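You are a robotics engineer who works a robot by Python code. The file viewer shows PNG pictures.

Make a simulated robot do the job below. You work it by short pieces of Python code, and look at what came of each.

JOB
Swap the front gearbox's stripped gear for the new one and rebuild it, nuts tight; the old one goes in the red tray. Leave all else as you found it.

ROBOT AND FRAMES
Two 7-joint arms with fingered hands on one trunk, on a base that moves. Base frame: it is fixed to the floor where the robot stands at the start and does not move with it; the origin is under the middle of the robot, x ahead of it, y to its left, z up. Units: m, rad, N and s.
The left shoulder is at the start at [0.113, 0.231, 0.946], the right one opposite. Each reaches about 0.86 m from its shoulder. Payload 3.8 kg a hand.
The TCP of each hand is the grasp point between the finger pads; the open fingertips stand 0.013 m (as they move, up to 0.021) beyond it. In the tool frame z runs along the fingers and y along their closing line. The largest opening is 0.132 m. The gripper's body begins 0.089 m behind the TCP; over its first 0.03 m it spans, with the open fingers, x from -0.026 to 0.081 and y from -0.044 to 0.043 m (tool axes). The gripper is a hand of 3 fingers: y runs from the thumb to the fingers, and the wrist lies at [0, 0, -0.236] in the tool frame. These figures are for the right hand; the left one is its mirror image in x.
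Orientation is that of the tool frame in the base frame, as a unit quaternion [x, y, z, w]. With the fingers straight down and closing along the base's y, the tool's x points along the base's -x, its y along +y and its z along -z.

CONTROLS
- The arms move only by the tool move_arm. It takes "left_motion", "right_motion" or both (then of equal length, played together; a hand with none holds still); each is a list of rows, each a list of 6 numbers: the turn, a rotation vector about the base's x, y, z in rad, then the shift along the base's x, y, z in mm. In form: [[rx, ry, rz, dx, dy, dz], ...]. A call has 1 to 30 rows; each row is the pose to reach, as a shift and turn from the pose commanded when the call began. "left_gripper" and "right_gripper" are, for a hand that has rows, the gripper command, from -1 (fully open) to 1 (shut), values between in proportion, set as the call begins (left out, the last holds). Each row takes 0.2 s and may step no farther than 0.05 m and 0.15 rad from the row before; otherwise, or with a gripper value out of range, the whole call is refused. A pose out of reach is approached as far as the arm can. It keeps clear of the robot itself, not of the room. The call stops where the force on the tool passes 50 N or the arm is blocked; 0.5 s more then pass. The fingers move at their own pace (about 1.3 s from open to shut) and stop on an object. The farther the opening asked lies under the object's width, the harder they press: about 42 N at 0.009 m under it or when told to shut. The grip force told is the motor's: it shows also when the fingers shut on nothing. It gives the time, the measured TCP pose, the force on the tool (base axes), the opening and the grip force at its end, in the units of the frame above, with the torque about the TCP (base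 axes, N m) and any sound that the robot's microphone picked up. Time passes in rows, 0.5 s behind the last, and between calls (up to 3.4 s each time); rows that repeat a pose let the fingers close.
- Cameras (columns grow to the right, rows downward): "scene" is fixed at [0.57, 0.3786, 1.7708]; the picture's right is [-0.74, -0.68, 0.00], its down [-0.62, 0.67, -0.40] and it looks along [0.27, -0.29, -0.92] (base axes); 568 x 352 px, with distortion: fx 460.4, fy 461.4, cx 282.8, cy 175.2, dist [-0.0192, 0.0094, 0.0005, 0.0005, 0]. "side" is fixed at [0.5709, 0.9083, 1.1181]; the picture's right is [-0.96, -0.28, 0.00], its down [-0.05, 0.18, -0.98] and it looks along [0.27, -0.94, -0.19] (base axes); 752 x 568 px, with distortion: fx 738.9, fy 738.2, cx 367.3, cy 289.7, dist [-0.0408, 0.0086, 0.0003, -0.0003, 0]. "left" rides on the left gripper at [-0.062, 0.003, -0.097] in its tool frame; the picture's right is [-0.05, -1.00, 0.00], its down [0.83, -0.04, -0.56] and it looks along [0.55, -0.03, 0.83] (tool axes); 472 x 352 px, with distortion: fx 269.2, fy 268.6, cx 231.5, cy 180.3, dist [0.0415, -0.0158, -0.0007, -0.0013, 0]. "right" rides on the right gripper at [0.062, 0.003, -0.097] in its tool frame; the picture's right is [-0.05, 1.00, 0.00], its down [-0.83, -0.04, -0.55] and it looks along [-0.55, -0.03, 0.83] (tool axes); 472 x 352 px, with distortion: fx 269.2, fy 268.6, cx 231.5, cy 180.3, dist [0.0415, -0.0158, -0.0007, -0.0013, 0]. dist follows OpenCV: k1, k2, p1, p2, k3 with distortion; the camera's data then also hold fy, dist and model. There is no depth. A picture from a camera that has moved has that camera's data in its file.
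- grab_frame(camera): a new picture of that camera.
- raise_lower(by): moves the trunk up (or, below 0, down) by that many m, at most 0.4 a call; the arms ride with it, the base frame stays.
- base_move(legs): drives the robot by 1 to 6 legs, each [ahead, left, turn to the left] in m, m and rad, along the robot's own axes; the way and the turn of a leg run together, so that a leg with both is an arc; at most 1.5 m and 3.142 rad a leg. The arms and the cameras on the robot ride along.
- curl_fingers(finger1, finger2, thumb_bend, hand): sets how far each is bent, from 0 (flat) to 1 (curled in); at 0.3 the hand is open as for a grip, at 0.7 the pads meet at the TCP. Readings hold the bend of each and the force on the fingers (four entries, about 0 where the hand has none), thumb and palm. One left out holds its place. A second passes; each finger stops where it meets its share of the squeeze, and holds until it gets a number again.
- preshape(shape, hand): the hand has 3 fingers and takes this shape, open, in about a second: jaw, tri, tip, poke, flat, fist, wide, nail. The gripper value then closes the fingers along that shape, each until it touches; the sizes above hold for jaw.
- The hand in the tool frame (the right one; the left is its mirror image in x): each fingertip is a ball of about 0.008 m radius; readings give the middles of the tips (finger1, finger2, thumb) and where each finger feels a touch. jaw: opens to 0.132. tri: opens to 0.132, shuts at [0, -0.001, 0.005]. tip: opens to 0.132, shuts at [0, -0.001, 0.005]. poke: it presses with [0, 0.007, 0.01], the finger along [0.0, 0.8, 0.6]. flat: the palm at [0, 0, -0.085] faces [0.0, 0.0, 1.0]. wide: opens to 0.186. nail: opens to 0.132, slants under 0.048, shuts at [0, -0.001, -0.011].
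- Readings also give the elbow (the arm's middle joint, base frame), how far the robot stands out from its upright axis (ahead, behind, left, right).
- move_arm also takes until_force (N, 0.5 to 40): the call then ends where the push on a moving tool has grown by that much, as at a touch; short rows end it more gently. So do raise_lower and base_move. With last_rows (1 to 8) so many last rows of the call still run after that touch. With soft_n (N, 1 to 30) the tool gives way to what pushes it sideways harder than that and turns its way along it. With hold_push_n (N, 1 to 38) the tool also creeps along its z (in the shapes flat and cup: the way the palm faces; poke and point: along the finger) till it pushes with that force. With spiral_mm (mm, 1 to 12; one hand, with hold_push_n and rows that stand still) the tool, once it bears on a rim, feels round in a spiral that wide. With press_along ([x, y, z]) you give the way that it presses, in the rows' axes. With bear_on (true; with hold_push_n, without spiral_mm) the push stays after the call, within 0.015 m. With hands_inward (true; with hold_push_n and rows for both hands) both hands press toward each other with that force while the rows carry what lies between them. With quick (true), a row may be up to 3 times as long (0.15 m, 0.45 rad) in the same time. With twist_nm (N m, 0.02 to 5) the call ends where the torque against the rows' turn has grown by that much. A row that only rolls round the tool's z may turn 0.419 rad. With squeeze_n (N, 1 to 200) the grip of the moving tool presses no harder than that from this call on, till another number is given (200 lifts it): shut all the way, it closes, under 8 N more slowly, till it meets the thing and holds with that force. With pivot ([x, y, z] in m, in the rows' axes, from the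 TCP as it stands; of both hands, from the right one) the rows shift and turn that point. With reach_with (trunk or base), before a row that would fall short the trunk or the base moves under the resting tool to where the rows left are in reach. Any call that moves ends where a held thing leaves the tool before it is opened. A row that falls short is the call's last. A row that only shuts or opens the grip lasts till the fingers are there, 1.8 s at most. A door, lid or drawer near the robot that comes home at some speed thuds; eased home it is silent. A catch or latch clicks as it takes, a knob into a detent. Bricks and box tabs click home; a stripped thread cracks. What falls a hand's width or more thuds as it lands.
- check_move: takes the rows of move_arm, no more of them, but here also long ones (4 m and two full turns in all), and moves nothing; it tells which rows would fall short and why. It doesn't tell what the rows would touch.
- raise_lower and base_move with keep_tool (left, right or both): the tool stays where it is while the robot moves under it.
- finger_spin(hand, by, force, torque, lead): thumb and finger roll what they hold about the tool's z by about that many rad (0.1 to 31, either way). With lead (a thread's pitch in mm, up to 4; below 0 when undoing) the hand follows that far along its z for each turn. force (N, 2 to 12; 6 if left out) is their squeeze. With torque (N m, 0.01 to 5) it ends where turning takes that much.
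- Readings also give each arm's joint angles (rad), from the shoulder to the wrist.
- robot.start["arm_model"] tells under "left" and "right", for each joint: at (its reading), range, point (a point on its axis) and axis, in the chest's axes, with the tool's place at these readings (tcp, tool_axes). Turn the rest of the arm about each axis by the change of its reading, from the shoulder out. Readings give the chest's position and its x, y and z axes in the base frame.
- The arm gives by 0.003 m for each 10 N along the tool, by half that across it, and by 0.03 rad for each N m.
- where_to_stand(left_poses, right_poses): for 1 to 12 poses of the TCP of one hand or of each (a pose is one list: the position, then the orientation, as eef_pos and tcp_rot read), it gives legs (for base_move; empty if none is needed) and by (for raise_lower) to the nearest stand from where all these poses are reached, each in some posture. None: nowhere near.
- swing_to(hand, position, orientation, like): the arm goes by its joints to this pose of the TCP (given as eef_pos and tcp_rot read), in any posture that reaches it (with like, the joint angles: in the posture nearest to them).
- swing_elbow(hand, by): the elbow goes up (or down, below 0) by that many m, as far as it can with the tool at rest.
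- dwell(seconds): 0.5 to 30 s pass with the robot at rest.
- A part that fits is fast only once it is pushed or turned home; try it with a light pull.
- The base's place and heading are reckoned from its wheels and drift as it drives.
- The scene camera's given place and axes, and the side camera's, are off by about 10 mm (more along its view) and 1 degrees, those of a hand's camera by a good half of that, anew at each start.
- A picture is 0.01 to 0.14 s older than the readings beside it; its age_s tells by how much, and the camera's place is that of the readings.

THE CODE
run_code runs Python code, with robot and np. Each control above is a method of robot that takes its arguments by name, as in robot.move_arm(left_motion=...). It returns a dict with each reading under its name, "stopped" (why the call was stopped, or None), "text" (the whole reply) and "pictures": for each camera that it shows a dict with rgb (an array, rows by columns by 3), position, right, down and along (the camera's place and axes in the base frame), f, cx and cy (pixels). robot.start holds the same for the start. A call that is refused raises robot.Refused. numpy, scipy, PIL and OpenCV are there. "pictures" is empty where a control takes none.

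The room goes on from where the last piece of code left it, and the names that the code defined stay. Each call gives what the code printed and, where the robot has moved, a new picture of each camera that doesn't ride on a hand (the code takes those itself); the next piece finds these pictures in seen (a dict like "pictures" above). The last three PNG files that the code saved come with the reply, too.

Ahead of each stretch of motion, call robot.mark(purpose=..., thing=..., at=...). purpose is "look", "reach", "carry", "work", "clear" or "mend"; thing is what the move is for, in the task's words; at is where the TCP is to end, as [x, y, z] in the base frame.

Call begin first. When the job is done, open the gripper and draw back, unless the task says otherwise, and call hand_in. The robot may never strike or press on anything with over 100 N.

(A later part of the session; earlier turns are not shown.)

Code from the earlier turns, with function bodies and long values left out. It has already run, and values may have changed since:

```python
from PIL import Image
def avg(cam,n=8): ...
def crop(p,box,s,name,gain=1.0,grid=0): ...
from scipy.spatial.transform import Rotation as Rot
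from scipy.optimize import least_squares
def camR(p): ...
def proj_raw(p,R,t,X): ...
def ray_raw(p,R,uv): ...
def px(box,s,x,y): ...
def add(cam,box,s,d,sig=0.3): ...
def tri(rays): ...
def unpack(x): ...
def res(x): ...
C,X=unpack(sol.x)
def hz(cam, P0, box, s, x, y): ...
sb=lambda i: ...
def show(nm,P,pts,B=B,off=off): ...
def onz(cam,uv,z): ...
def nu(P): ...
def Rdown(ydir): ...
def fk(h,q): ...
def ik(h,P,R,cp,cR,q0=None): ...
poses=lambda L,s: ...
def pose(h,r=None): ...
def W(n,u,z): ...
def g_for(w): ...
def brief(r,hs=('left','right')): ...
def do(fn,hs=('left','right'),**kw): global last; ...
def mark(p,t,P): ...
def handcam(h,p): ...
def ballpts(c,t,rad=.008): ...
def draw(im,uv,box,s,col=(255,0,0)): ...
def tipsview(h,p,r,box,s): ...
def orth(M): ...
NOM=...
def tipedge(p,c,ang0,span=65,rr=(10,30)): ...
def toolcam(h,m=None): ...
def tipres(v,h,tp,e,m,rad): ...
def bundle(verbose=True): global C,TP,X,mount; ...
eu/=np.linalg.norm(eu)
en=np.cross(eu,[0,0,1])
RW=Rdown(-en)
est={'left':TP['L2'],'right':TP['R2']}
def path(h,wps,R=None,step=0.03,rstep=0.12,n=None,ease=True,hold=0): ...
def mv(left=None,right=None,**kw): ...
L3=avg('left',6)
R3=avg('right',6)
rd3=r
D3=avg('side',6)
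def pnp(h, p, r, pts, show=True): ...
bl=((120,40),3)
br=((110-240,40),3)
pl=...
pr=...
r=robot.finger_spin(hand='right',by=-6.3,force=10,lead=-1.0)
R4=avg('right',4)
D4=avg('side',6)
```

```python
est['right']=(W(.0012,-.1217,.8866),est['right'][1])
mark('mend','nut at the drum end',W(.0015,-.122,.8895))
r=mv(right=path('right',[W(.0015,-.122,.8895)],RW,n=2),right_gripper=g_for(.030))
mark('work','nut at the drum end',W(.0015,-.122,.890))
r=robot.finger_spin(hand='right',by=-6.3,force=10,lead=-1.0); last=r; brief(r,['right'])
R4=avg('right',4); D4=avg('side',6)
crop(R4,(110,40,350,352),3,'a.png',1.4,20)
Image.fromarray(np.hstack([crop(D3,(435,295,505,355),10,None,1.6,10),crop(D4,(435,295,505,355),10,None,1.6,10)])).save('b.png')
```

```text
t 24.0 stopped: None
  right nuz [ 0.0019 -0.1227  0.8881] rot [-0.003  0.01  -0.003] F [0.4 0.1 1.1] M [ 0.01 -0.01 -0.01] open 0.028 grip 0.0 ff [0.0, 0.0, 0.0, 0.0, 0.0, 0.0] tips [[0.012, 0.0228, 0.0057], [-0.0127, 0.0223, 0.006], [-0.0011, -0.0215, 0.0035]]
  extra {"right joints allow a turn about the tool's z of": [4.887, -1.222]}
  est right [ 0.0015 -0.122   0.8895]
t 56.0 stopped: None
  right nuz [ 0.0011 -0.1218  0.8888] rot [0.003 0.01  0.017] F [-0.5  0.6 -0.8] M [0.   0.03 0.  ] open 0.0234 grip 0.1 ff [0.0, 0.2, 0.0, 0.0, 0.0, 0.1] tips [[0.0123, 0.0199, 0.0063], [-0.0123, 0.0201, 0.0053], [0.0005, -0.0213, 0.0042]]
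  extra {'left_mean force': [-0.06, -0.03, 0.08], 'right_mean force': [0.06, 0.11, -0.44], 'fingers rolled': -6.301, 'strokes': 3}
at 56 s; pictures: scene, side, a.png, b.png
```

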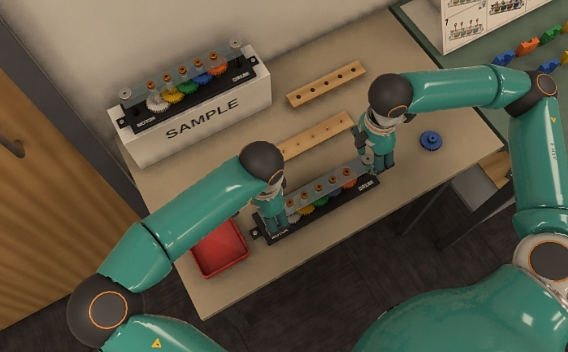

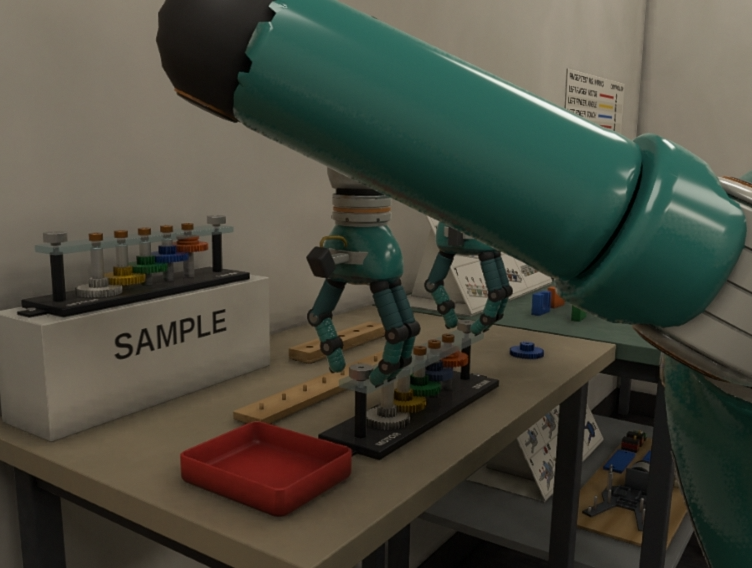

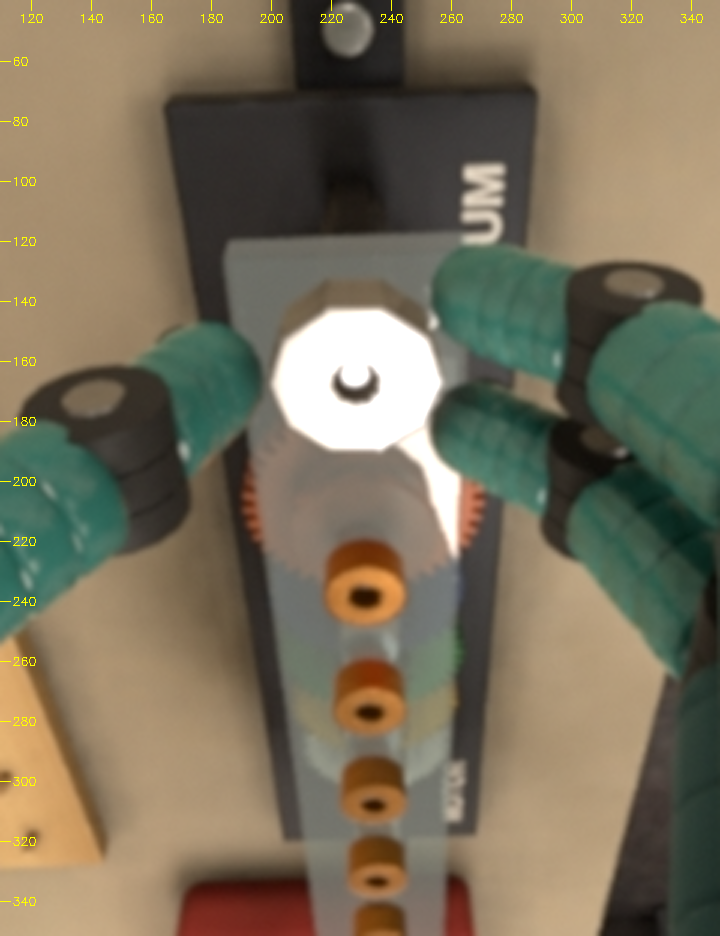

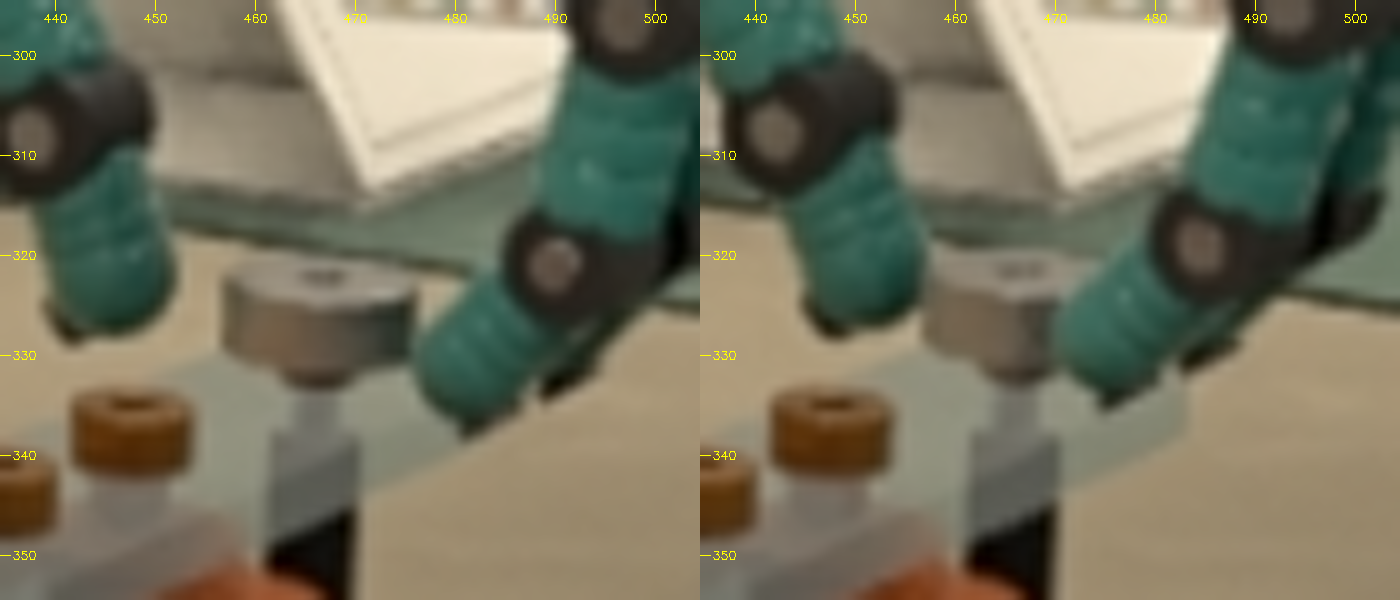

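```python
mark('work','nut at the drum end',W(.0015,-.122,.895))
r=robot.finger_spin(hand='right',by=-31,force=10,lead=-1.0); last=r; brief(r,['right']); print(r['text'][-400:])
R4=avg('right',4); D4=avg('side',6)
crop(R4,(110,40,350,352),3,'a.png',1.4,20)
Image.fromarray(np.hstack([crop(D3,(435,295,505,355),10,None,1.6,10),crop(D4,(435,295,505,355),10,None,1.6,10)])).save('b.png')
```

```text
t 127.2 stopped: None
  right nuz [-0.     -0.1222  0.8913] rot [0.005 0.014 0.724] F [ 1.2 -0.9  0.3] M [ 0.   -0.04 -0.01] open 0.0234 grip 0.0 ff [0.0, 0.0, 0.1, 0.0, 0.2, 0.1] tips [[0.0123, 0.0199, 0.0063], [-0.011, 0.02, 0.0056], [0.0005, -0.0213, 0.0042]]
  extra {'left_mean force': [-0.09, 0.19, 0.07], 'right_mean force': [-0.01, -0.27, -0.09], 'fingers rolled': -16.406, 'strokes': 6}
int angles: [1.707, 1.007, -0.682, 2.009, 1.646, -2.011, -2.496]
right_elbow: [0.5593, -0.2607, 1.0004]
trunk travel left (down, up): [-0.334, 0.147]
robot x, y, heading: [0.335, 0.2414, -0.311]
stands out: [0.524, 0.281, 0.44, 0.48]
chest position: [0.3808, 0.2248, 1.0318]
chest axes: [[0.8209, -0.2638, -0.5065], [0.3059, 0.9521, 0.0], [0.4822, -0.1549, 0.8623]]
fingers rolled: -16.406
strokes: 6
at 127 s; pictures: scene, side, a.png, b.png
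```

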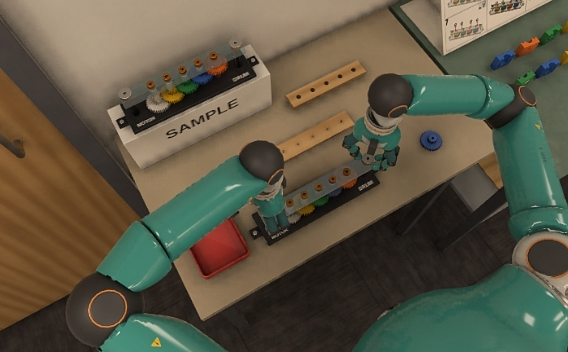

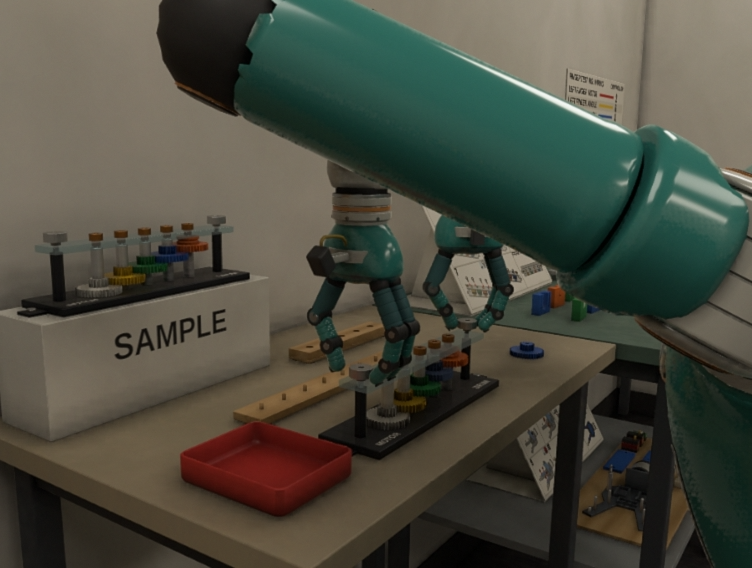

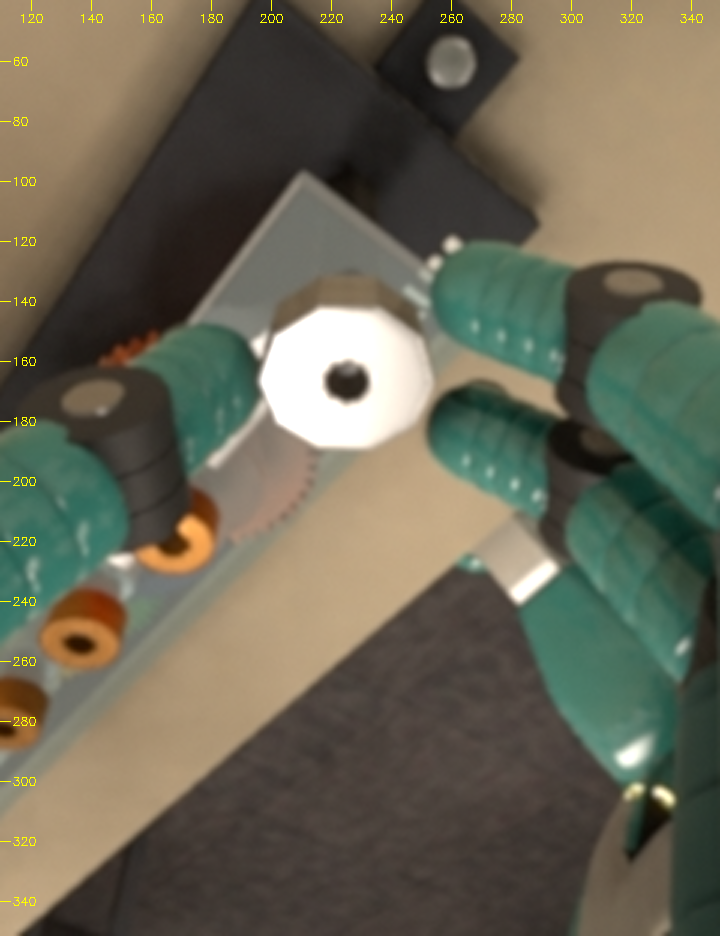

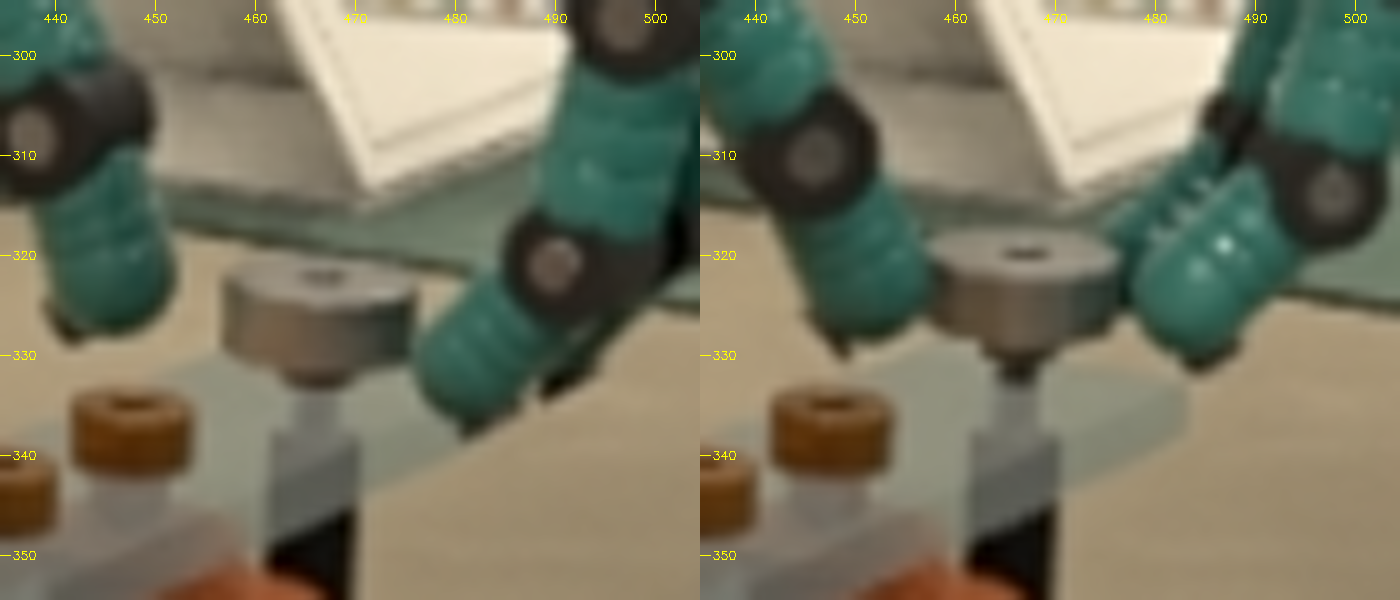

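```python
print(r['text'])
```

```text
time: 127.2
left_eef_pos: [0.7937, 0.1917, 0.8898]
left_tcp_rot: [-0.585, 0.811, 0.002, 0.0]
left_wrist_force: [0.5, 0.0, 0.2]
left_mean force: [-0.09, 0.19, 0.07]
left_moment: [-0.04, 0.0, -0.02]
left_opening: 0.0418
left_gripper_force: 0.1
left_shape: tip
left_bend: [0.57, 0.57, 0.57]
left_finger forces: [0.0, 0.0, 0.0, 0.0, 0.0, 0.0]
left_fingertips: [[-0.0122, 0.0291, 0.005], [0.0119, 0.0298, 0.0048], [-0.0004, -0.0297, 0.0047]]
left_joint angles: [2.484, 1.08, -1.703, 1.967, -1.183, 1.353, 1.306]
left_elbow: [0.7829, 0.4863, 1.1811]
right_eef_pos: [0.7166, -0.0409, 0.8913]
right_tcp_rot: [0.835, -0.55, -0.007, 0.002]
right_wrist_force: [0.9, -1.2, 0.3]
right_mean force: [-0.01, -0.27, -0.09]
right_moment: [-0.01, -0.04, -0.01]
right_opening: 0.0234
right_gripper_force: 0.0
right_shape: tip
right_bend: [0.62, 0.63, 0.63]
right_finger forces: [0.0, 0.0, 0.1, 0.0, 0.2, 0.1]
right_fingertips: [[0.0123, 0.0199, 0.0063], [-0.011, 0.02, 0.0056], [0.0005, -0.0213, 0.0042]]
right_joint angles: [1.707, 1.007, -0.682, 2.009, 1.646, -2.011, -2.496]
right_elbow: [0.5593, -0.2607, 1.0004]
trunk travel left (down, up): [-0.334, 0.147]
robot x, y, heading: [0.335, 0.2414, -0.311]
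stands out: [0.524, 0.281, 0.44, 0.48]
chest position: [0.3808, 0.2248, 1.0318]
chest axes: [[0.8209, -0.2638, -0.5065], [0.3059, 0.9521, 0.0], [0.4822, -0.1549, 0.8623]]
fingers rolled: -16.406
strokes: 6
at 127 s; pictures: none, as the robot has not moved
```

```python
est['right']=pose('right',r); 
mark('work','nut at the motor end',W(0,.122,.890))
Z=[0.]*6
r=mv(left=[Z,Z,Z],left_gripper=1,squeeze_n=20); print(r.get('left_touch'))
for i in range(5):
    row=[0,0,0.04,0,0,0]
    r=mv(left=[row,row])
```

```text
t 129.0 stopped: None
  left nuz [0.001  0.1228 0.8894] rot [ 0.002  0.003 -0.003] F [0.8 0.2 0.1] M [ 0.02  0.01 -0.01] open 0.0171 grip 13.7 ff [5.8, 6.9, 0.0, 0.1, 13.5, 0.1] tips [[-0.0118, 0.0151, 0.005], [0.0121, 0.0161, 0.0052], [0.0004, -0.0175, 0.0046]]
  extra {'left_mean force': [0.35, -0.06, 0.18], 'left_touch': [[-0.0078, 0.0107, 0.005], [0.0076, 0.0104, 0.0046], [-0.0001, -0.011, 0.0034]], 'right_mean force': [0.11, 0.12, -0.08], "left joints allow a turn about the tool's z of": [4.363, -1.92]}
  est left [0.     0.1219 0.8898]
[[-0.0078, 0.0107, 0.005], [0.0076, 0.0104, 0.0046], [-0.0001, -0.011, 0.0034]]
t 130.0 stopped: None
  left nuz [0.0006 0.1213 0.8886] rot [0.002 0.006 0.034] F [-0.2  0.   0.6] M [-0.04  0.04 -0.08] open 0.0171 grip 13.9 ff [6.2, 6.8, 0.0, 0.1, 12.5, 0.1] tips [[-0.0118, 0.0151, 0.005], [0.0121, 0.0161, 0.0052], [0.0004, -0.0175, 0.0046]]
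  extra {'left_touch': [[-0.0076, 0.0099, 0.0044], [0.0078, 0.0112, 0.0058], [-0.0004, -0.0104, 0.0043]], "left joints allow a turn about the tool's z of": [4.363, -1.92]}
  est left [0.     0.1219 0.8898]
t 130.6 stopped: None
  left nuz [0.0005 0.1211 0.8886] rot [0.004 0.005 0.08 ] F [ 0.4  1.3 -0.9] M [ 0.03  0.02 -0.05] open 0.0171 grip 14.9 ff [6.6, 5.9, 0.0, 0.0, 12.9, 0.1] tips [[-0.0118, 0.0151, 0.005], [0.0121, 0.0161, 0.0052], [0.0004, -0.0175, 0.0046]]
  extra {'left_touch': [[-0.0081, 0.0102, 0.0052], [0.0082, 0.0111, 0.0044], [-0.0001, -0.0106, 0.0034]], "left joints allow a turn about the tool's z of": [4.363, -1.92]}
  est left [0.     0.1219 0.8898]
t 131.1 stopped: None
  left nuz [0.0001 0.1212 0.8886] rot [0.001 0.004 0.115] F [2.6 2.1 1.6] M [ 0.04 -0.01 -0.04] open 0.0164 grip 20.2 ff [8.8, 8.3, 0.0, 0.0, 18.9, 0.0] tips [[-0.0128, 0.0133, 0.005], [0.0125, 0.0145, 0.0056], [0.0004, -0.0175, 0.0046]]
  extra {'left_touch': [[-0.0079, 0.0107, 0.005], [0.0075, 0.0107, 0.0051], [-0.0001, -0.011, 0.004]], "left joints allow a turn about the tool's z of": [4.538, -1.745]}
  est left [0.     0.1219 0.8898]
t 131.7 stopped: None
  left nuz [0.0004 0.1213 0.8886] rot [0.005 0.006 0.158] F [-0.3  0.9  0.3] M [-0.    0.01 -0.05] open 0.0168 grip 14.2 ff [8.0, 7.7, 0.0, 0.0, 15.3, 0.1] tips [[-0.0128, 0.0133, 0.005], [0.0125, 0.0145, 0.0056], [0.0004, -0.0175, 0.0046]]
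  extra {'left_touch': [[-0.0085, 0.0098, 0.0048], [0.0083, 0.0113, 0.0046], [-0.0003, -0.0109, 0.0036]], "left joints allow a turn about the tool's z of": [4.538, -1.745]}
  est left [0.     0.1219 0.8898]
t 132.6 stopped: None
  left nuz [0.0001 0.1216 0.8888] rot [0.002 0.003 0.193] F [ 2.1 -1.8  0.2] M [-0.01  0.01 -0.05] open 0.0163 grip 20.4 ff [6.6, 7.7, 0.1, 0.0, 15.5, 0.0] tips [[-0.0128, 0.0133, 0.005], [0.0125, 0.0145, 0.0056], [0.0004, -0.0175, 0.0046]]
  extra {'left_touch': [[-0.0084, 0.0104, 0.0053], [0.0079, 0.011, 0.0058], [0.0005, -0.0112, 0.0037]], "left joints allow a turn about the tool's z of": [4.538, -1.571]}
  est left [0.     0.1219 0.8898]
at 133 s; pictures: scene, side
```

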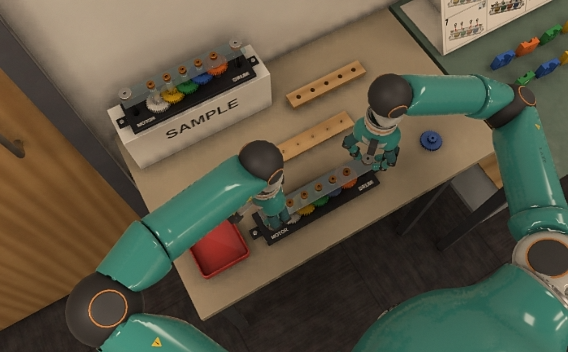

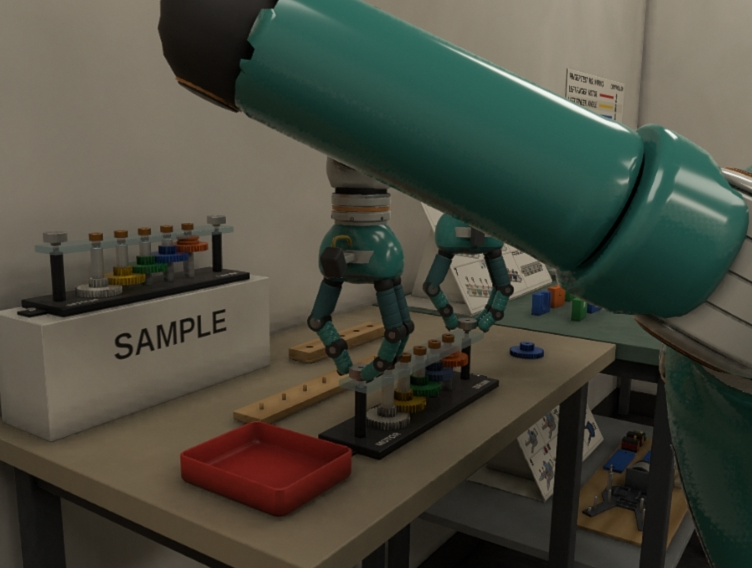

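```python
def yaw(h,r=None):
    R=pose(h,r)[1]; M=R@RW.T; return np.arctan2(M[1,0]-M[0,1],M[0,0]+M[1,1])
phi={'left':0.195,'right':0.724}
def rollrows(d,shift,n=11,lead0=0):
    rows=[[0,0,0,*map(float,shift)]]*lead0
    return rows+[[0,0,float(d*k/n),*map(float,shift if lead0 else np.array(shift)*min(1,k/2))] for k in range(1,n+1)]
mark('work','nuts',W(0,-.122,.892))
tl,tr=-3.35,-3.77
try:
    r=mv(left=rollrows(tl-phi['left'],[0,0,1.0],lead0=1),right=rollrows(tr-phi['right'],[0,0,0],lead0=1),left_gripper=g_for(.031),right_gripper=g_for(.031))
    phi={'left':tl,'right':tr}
    print(r['left_joint angles'],r['right_joint angles'],r['left_elbow'],r['right_elbow'],yaw('left'),yaw('right'))
    L4=avg('left',3);R4=avg('right',3)
    Image.fromarray(np.hstack([crop(L4,(120,40,360,300),3,None,1.2,20),crop(R4,(110,40,350,300),3,None,1.4,20)])).save('a.png')
except robot.Refused as e: print('refused',e)
```

```text
t 136.1 stopped: None
  left nuz [0.0014 0.1215 0.8905] rot [-0.011  0.005  2.94 ] F [0.3 0.3 0.2] M [0.01 0.   0.  ] open 0.0306 grip 0.1 ff [0.1, 0.0, 0.0, 0.0, 0.0, 0.0] tips [[-0.0125, 0.025, 0.005], [0.0124, 0.0231, 0.0061], [-0.0004, -0.0251, 0.0047]]
  right nuz [-0.0007 -0.1206  0.8918] rot [-0.013  0.009  2.521] F [-0.1  0.2 -0.8] M [ 0.    0.02 -0.04] open 0.0308 grip 0.1 ff [0.1, 0.1, 0.0, 0.0, 0.0, 0.0] tips [[0.0118, 0.0233, 0.0053], [-0.0123, 0.0232, 0.0054], [0.0006, -0.024, 0.0043]]
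  extra {"left joints allow a turn about the tool's z of": [1.047, -5.236], "right joints allow a turn about the tool's z of": [1.047, -4.887]}
  est left [0.     0.1219 0.8908]
  est right [-0.     -0.1222  0.8913]
[2.229, 1.077, -1.382, 1.974, -1.309, 1.536, -1.963] [2.063, 1.206, -1.196, 2.042, 1.791, -1.653, 1.953] [0.802, 0.49, 1.1296] [0.5377, -0.276, 1.0978] 2.940407502057005 2.5208441846629777
at 136 s; pictures: scene, side, a.png
```

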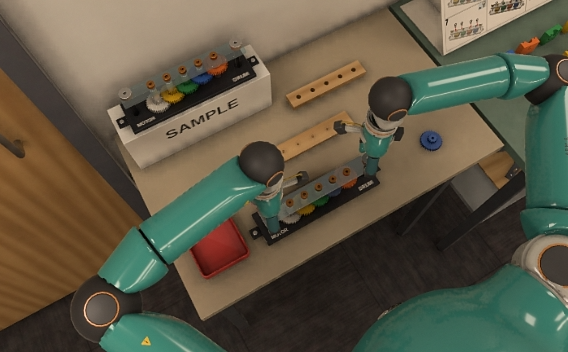

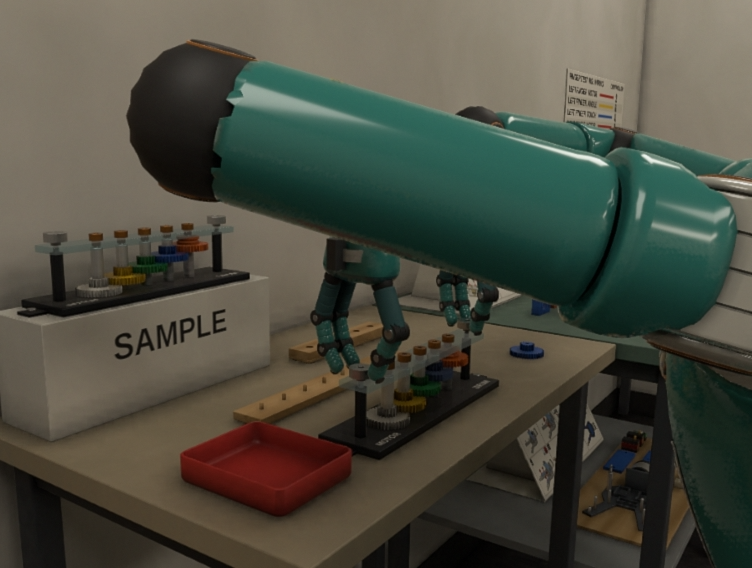

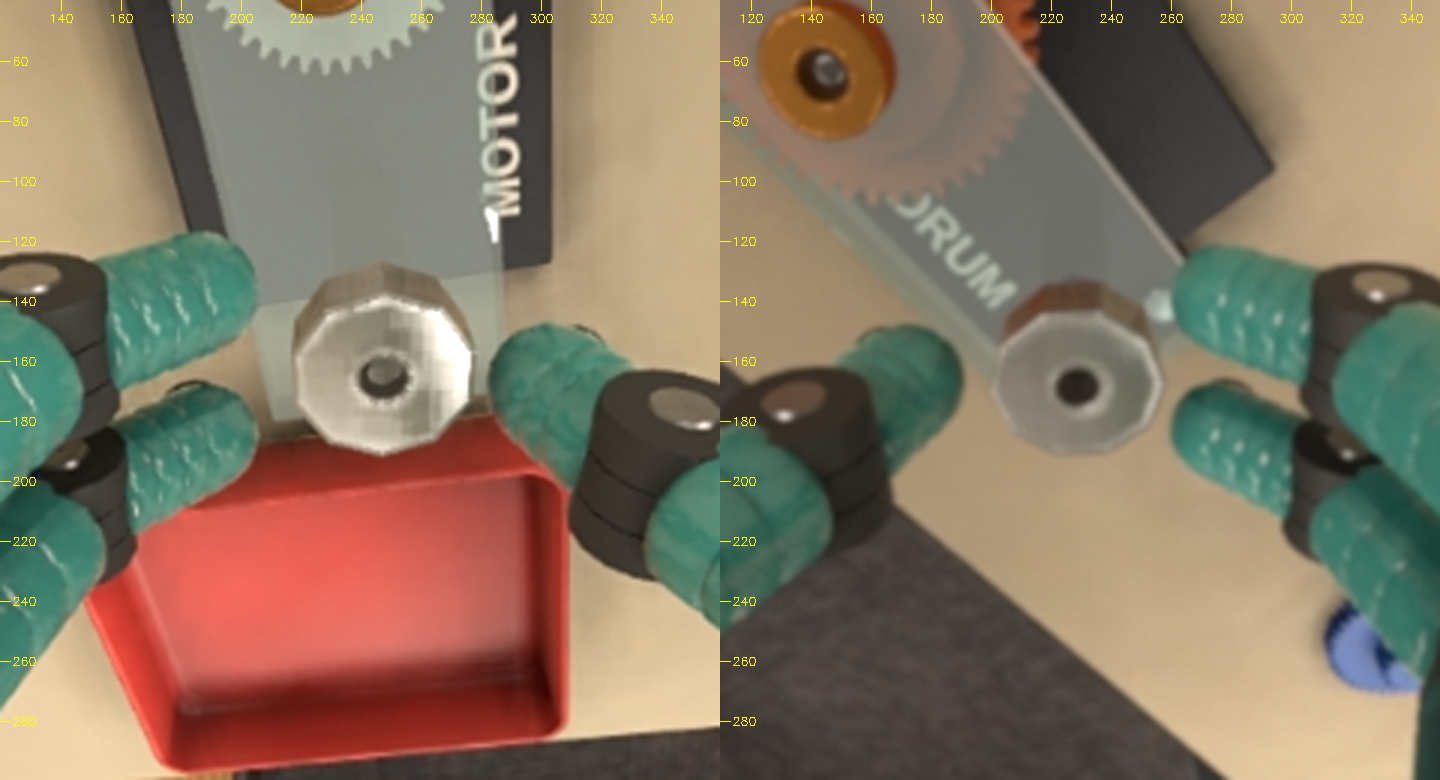

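```python
def stroke(d,dz,sl=(0,0,0),sr=(0,0,0),hs=('left','right'),n=11,**kw):
    rows={}
    for h,s in (('left',sl),('right',sr)):
        if h in hs:
            s=np.array(s,float); rows[h]=[[0,0,0,*map(float,s)]]*2+[[0,0,float(d*k/n),float(s[0]),float(s[1]),float(s[2]+dz*k/n)] for k in range(1,n+1)]
            phi[h]+=d
    return mv(**rows,**kw)
r=stroke(4.19,0.6,sl=-0.8*en,sr=0.3*en-0.7*eu,left_gripper=1,right_gripper=1,squeeze_n=10)
print(r.get('left_touch'),r.get('right_touch'),r['left_joint angles'],r['right_joint angles'])
L4=avg('left',3);R4=avg('right',3)
Image.fromarray(np.hstack([crop(L4,(120,40,360,300),3,None,1.2,20),crop(R4,(110,40,350,300),3,None,1.4,20)])).save('a.png')
```

```text
t 140.0 stopped: None
  left nuz [0.0012 0.1219 0.8892] rot [-0.001  0.009  0.849] F [ 0.6 -3.1  0.2] M [-0.04 -0.   -0.02] open 0.0159 grip 10.0 ff [6.0, 6.8, 0.0, 0.0, 8.6, 0.0] tips [[-0.0127, 0.0162, 0.0055], [0.0118, 0.0153, 0.0065], [0.0004, -0.0181, 0.0047]]
  right nuz [ 0.0017 -0.1222  0.8912] rot [0.006 0.005 0.428] F [ 5.5 -0.2  0.3] M [-0.02 -0.03  0.02] open 0.016 grip 10.3 ff [3.5, 4.3, 0.0, 0.1, 11.8, 0.1] tips [[0.012, 0.016, 0.0048], [-0.0119, 0.0157, 0.0052], [0.0005, -0.0165, 0.0045]]
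  extra {'left_touch': [[-0.0077, 0.0115, 0.0056], [0.0084, 0.0112, 0.0065], [-0.002, -0.0116, 0.0042]], 'right_touch': [[0.0089, 0.0117, 0.0057], [-0.008, 0.0116, 0.0053], [-0.0003, -0.0113, 0.0042]], "left joints allow a turn about the tool's z of": [5.236, -1.047], "right joints allow a turn about the tool's z of": [5.236, -0.698]}
  est left [-0.0008  0.1219  0.8914]
  est right [ 0.0003 -0.1229  0.8919]
[[-0.0077, 0.0115, 0.0056], [0.0084, 0.0112, 0.0065], [-0.002, -0.0116, 0.0042]] [[0.0089, 0.0117, 0.0057], [-0.008, 0.0116, 0.0053], [-0.0003, -0.0113, 0.0042]] [2.56, 1.073, -1.799, 1.963, -1.136, 1.295, 2.124] [1.936, 1.168, -1.012, 2.025, 1.761, -1.756, -2.234]
at 140 s; pictures: scene, side, a.png
```

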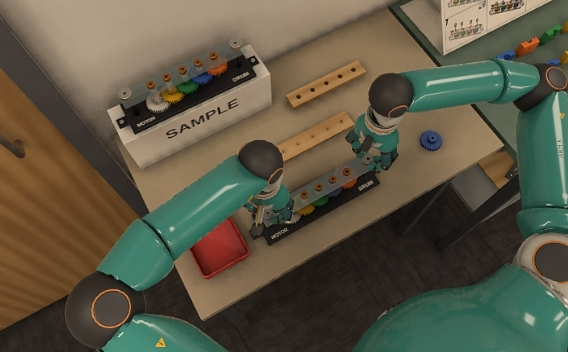

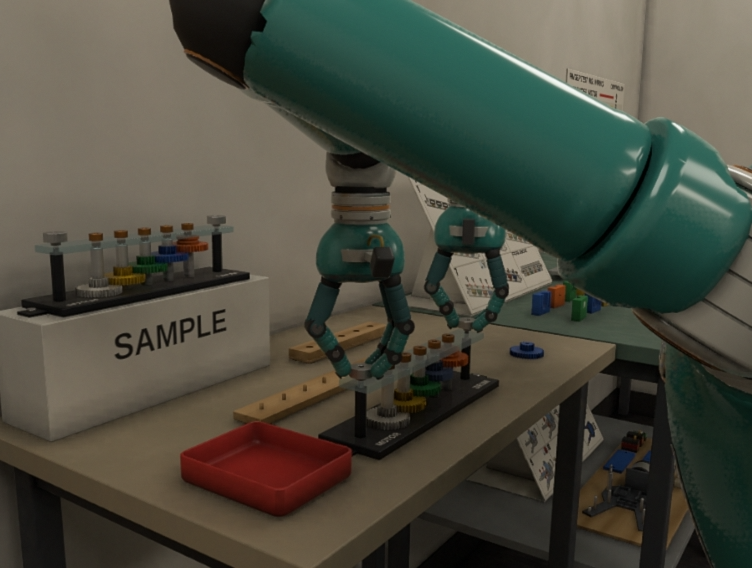

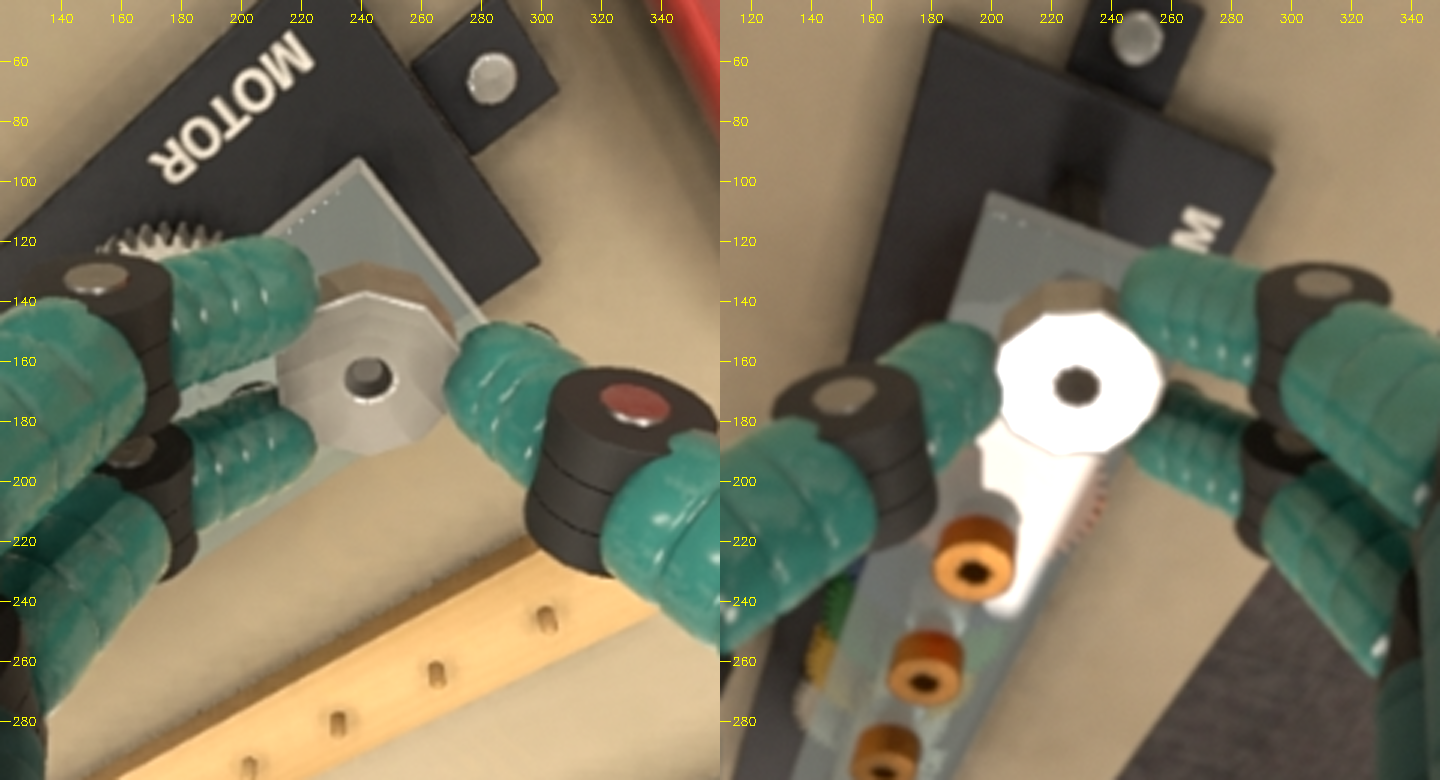

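```python
import io,contextlib
def quiet(f,*a,**k):
    with contextlib.redirect_stdout(io.StringIO()): return f(*a,**k)
def line(r,hs=('left','right')):
    s='t %.1f %s'%(r['time'],r['stopped'] or '')
    for h in hs:
        F=np.array(r.get(h+'_mean force',r[h+'_wrist_force'])); s+=' | %s %s F %s Mz %.2f op %.4f g %.0f'%(h[0],nu(pose(h,r)[0]),np.round([F@en,F@eu,F[2]],1),r[h+'_moment'][2],r[h+'_opening'],r[h+'_gripper_force'])
    for k in r:
        if 'sound' in k or 'heard' in k: s+=' %s:%s'%(k,r[k])
    print(s)
def back(d,dz,hs=('left','right'),sl=(0,0,0),sr=(0,0,0),n=11):
    rows={h:[[0,0,0,0,0,0]]+[[0,0,float(d*k/n),*map(float,(np.array(s)+[0,0,dz])*min(1,k/3))] for k in range(1,n+1)] for h,s in (('left',sl),('right',sr)) if h in hs}
    for h in hs: phi[h]+=d
    return mv(**rows,**{h+'_gripper':g_for(.031) for h in hs})
turns={'left':(0.2+4.19)/6.283,'right':(6.3+16.4+4.19)/6.283}
PULL=1.3; pulled=0
for i in range(3):
    r=quiet(back,-4.19,-pulled,sr=(-0.3*en+0.4*eu) if i==0 else (0,0,0)); line(r)
    r=quiet(stroke,4.19,0.65+PULL,left_gripper=1,right_gripper=1,squeeze_n=10); pulled=PULL; line(r)
    for h in turns: turns[h]+=4.19/6.283
print(turns)
L4=avg('left',3);R4=avg('right',3);D4=avg('side',6)
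Image.fromarray(np.hstack([crop(L4,(120,40,360,300),3,None,1.2,20),crop(R4,(110,40,350,300),3,None,1.4,20)])).save('a.png')
_=crop(D4,(320,290,510,400),8,'b.png',1.6,10)
```

```text
t 144.1  | l [-0.0001  0.1218  0.8909] F [ 0.3 -0.3  0. ] Mz -0.04 op 0.0302 g 0 | r [-0.0012 -0.1217  0.8922] F [-0.2 -0.1 -0.6] Mz -0.01 op 0.0328 g 0
t 147.7  | l [0.0001 0.1225 0.8916] F [ 1.4 -1.9 -2.5] Mz -0.04 op 0.0175 g 10 | r [ 0.0004 -0.1219  0.8933] F [ 2.5 -1.4 -0.1] Mz -0.03 op 0.0184 g 10
t 151.4  | l [-0.0008  0.1205  0.8914] F [-0.  -0.5 -0.2] Mz -0.01 op 0.0298 g 0 | r [-0.0009 -0.1211  0.8909] F [-1.3 -0.1 -0.3] Mz -0.01 op 0.0326 g 0
t 154.9  | l [0.0008 0.1227 0.8936] F [-1.  -0.6 -2. ] Mz -0.03 op 0.0179 g 10 | r [-0.0002 -0.1219  0.894 ] F [1.9 0.4 0.1] Mz -0.01 op 0.0196 g 9
t 158.6  | l [0.0001 0.123  0.8929] F [ 0.1 -0.3 -0.4] Mz -0.01 op 0.0300 g 0 | r [ 0.0003 -0.1231  0.8932] F [-0.8  0.4 -0.1] Mz -0.01 op 0.0319 g 0
t 162.5  | l [0.0006 0.1218 0.8971] F [2.6 0.7 3.8] Mz 0.00 op 0.0166 g 5 | r [ 0.0003 -0.1212  0.8969] F [ 2.3 -0.1  1.3] Mz -0.02 op 0.0184 g 10
{'left': 2.6993474454878243, 'right': 6.28043928059844}
at 163 s; pictures: scene, side, a.png, b.png
```

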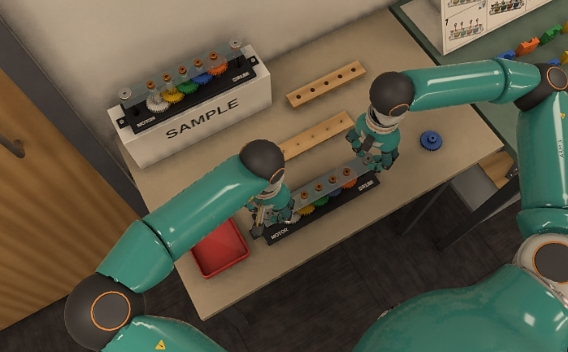

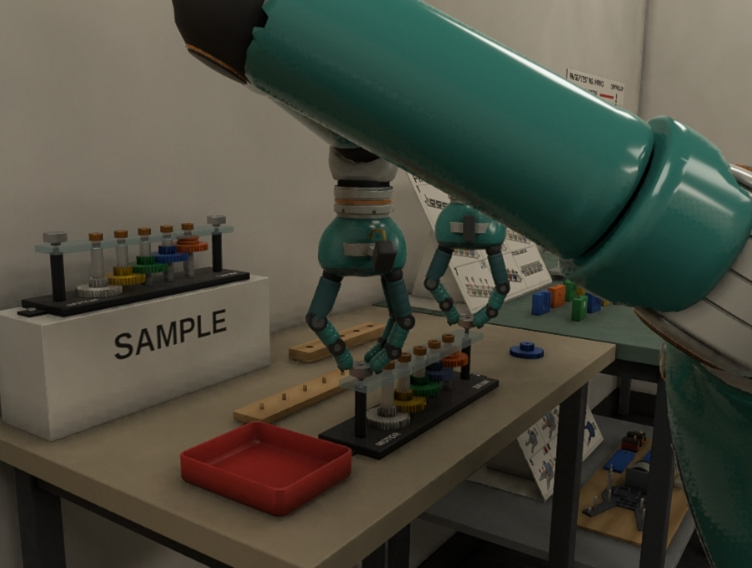

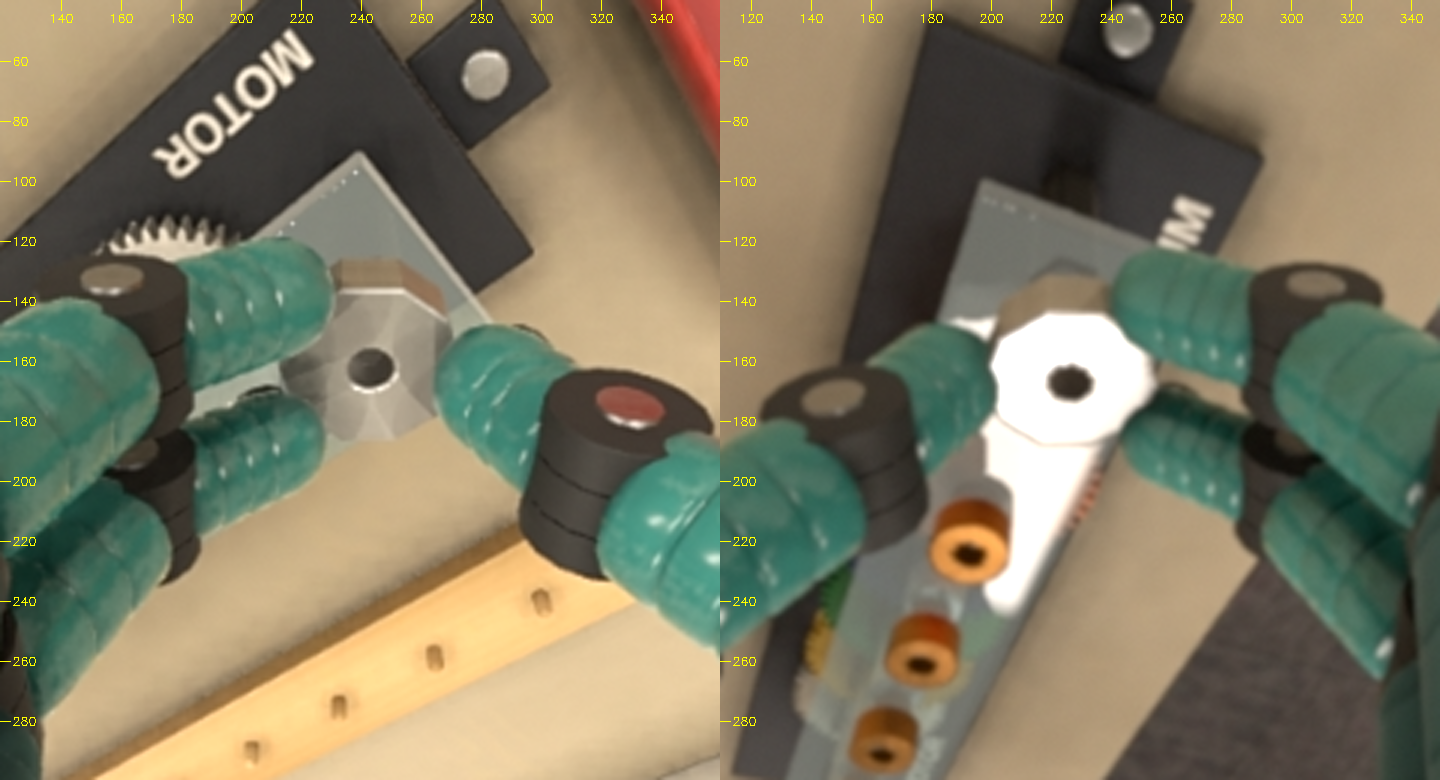

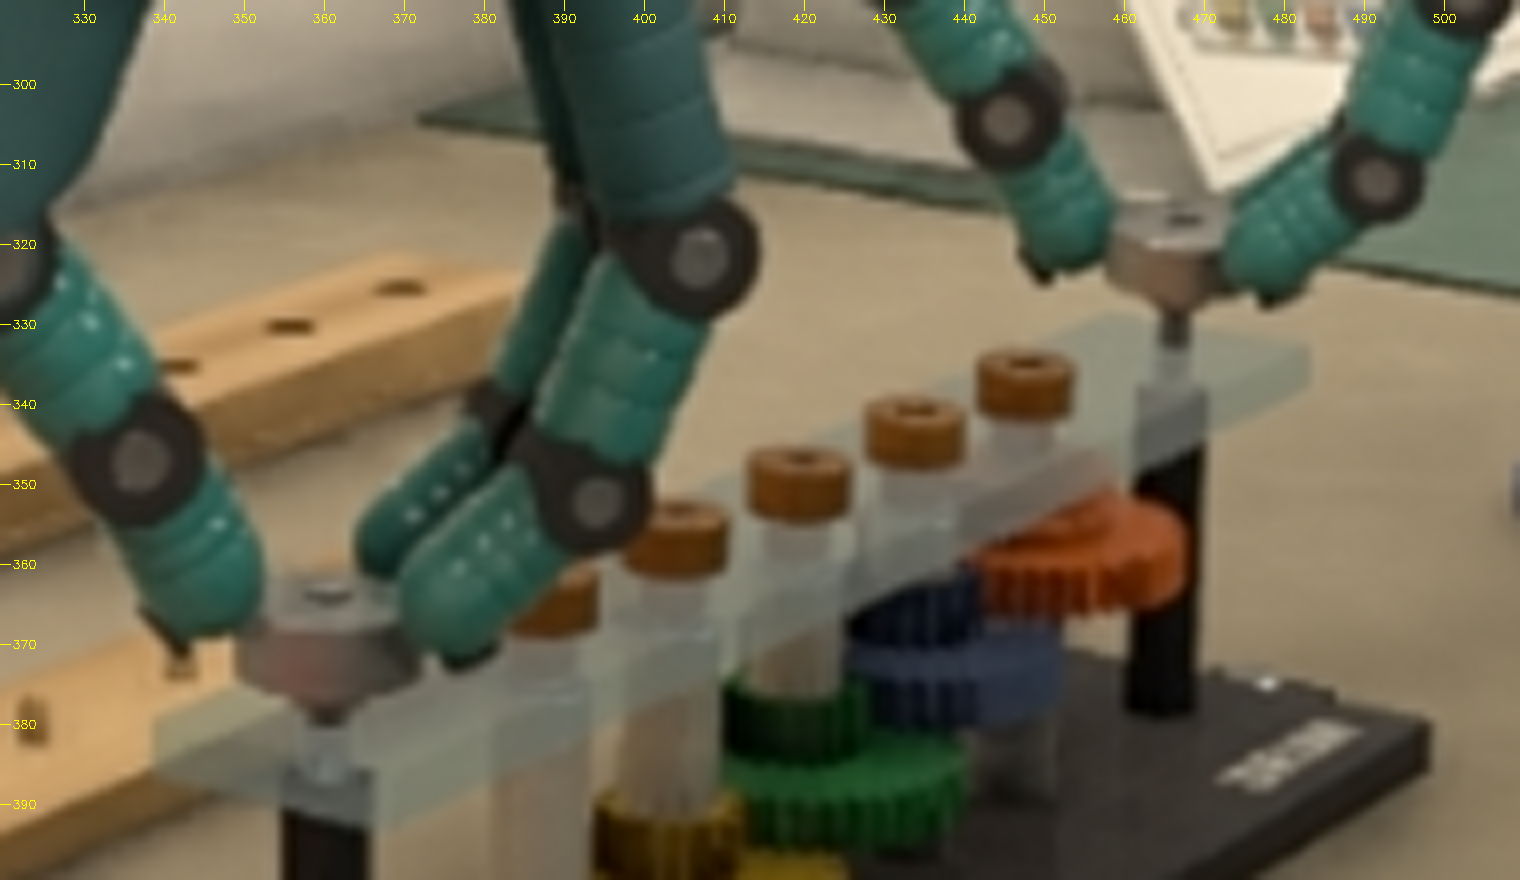

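```python
n=11
rl=[[0]*6]+[[0,0,-4.19*k/n,0,0,-5.5*min(1,k/3)] for k in range(1,n+1)]
rr=[[0]*6]+[[0,0,-0.42*min(1,k/4),0,0,-4.5*min(1,k/3)] for k in range(1,n+1)]
phi['left']-=4.19; phi['right']-=.42
r=mv(left=rl,right=rr,left_gripper=g_for(.031),right_gripper=g_for(.031))
L4=avg('left',3);R4=avg('right',3);D4=avg('side',6); rd4=r
Image.fromarray(np.hstack([crop(L4,(120,40,360,300),3,None,1.2,20),crop(R4,(110,40,350,300),3,None,1.4,20)])).save('a.png')
_=crop(D4,(320,290,510,400),8,'b.png',1.6,10)
```

```text
t 167.1 stopped: None
  left nuz [-0.0019  0.1221  0.8891] rot [0.004 0.001 2.93 ] F [-0.   0.1 -0.3] M [-0.    0.01 -0.01] open 0.0305 grip 0.1 ff [0.1, 0.1, 0.0, 0.0, 0.0, 0.0] tips [[-0.0116, 0.0235, 0.0046], [0.0125, 0.0233, 0.0053], [0.0003, -0.025, 0.0043]]
  right nuz [-0.0002 -0.122   0.8904] rot [0.01  0.01  0.007] F [-0.2 -0.1  0.4] M [ 0.01  0.03 -0.02] open 0.0308 grip 0.1 ff [0.0, 0.0, 0.0, 0.0, 0.1, 0.0] tips [[0.0121, 0.0236, 0.0051], [-0.0125, 0.0229, 0.0056], [-0.0001, -0.0251, 0.0045]]
  extra {"left joints allow a turn about the tool's z of": [1.047, -5.236], "right joints allow a turn about the tool's z of": [4.887, -1.222]}
  est left [-0.0008  0.1219  0.8891]
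  est right [-0.     -0.1225  0.8907]
at 167 s; pictures: scene, side, a.png, b.png
```

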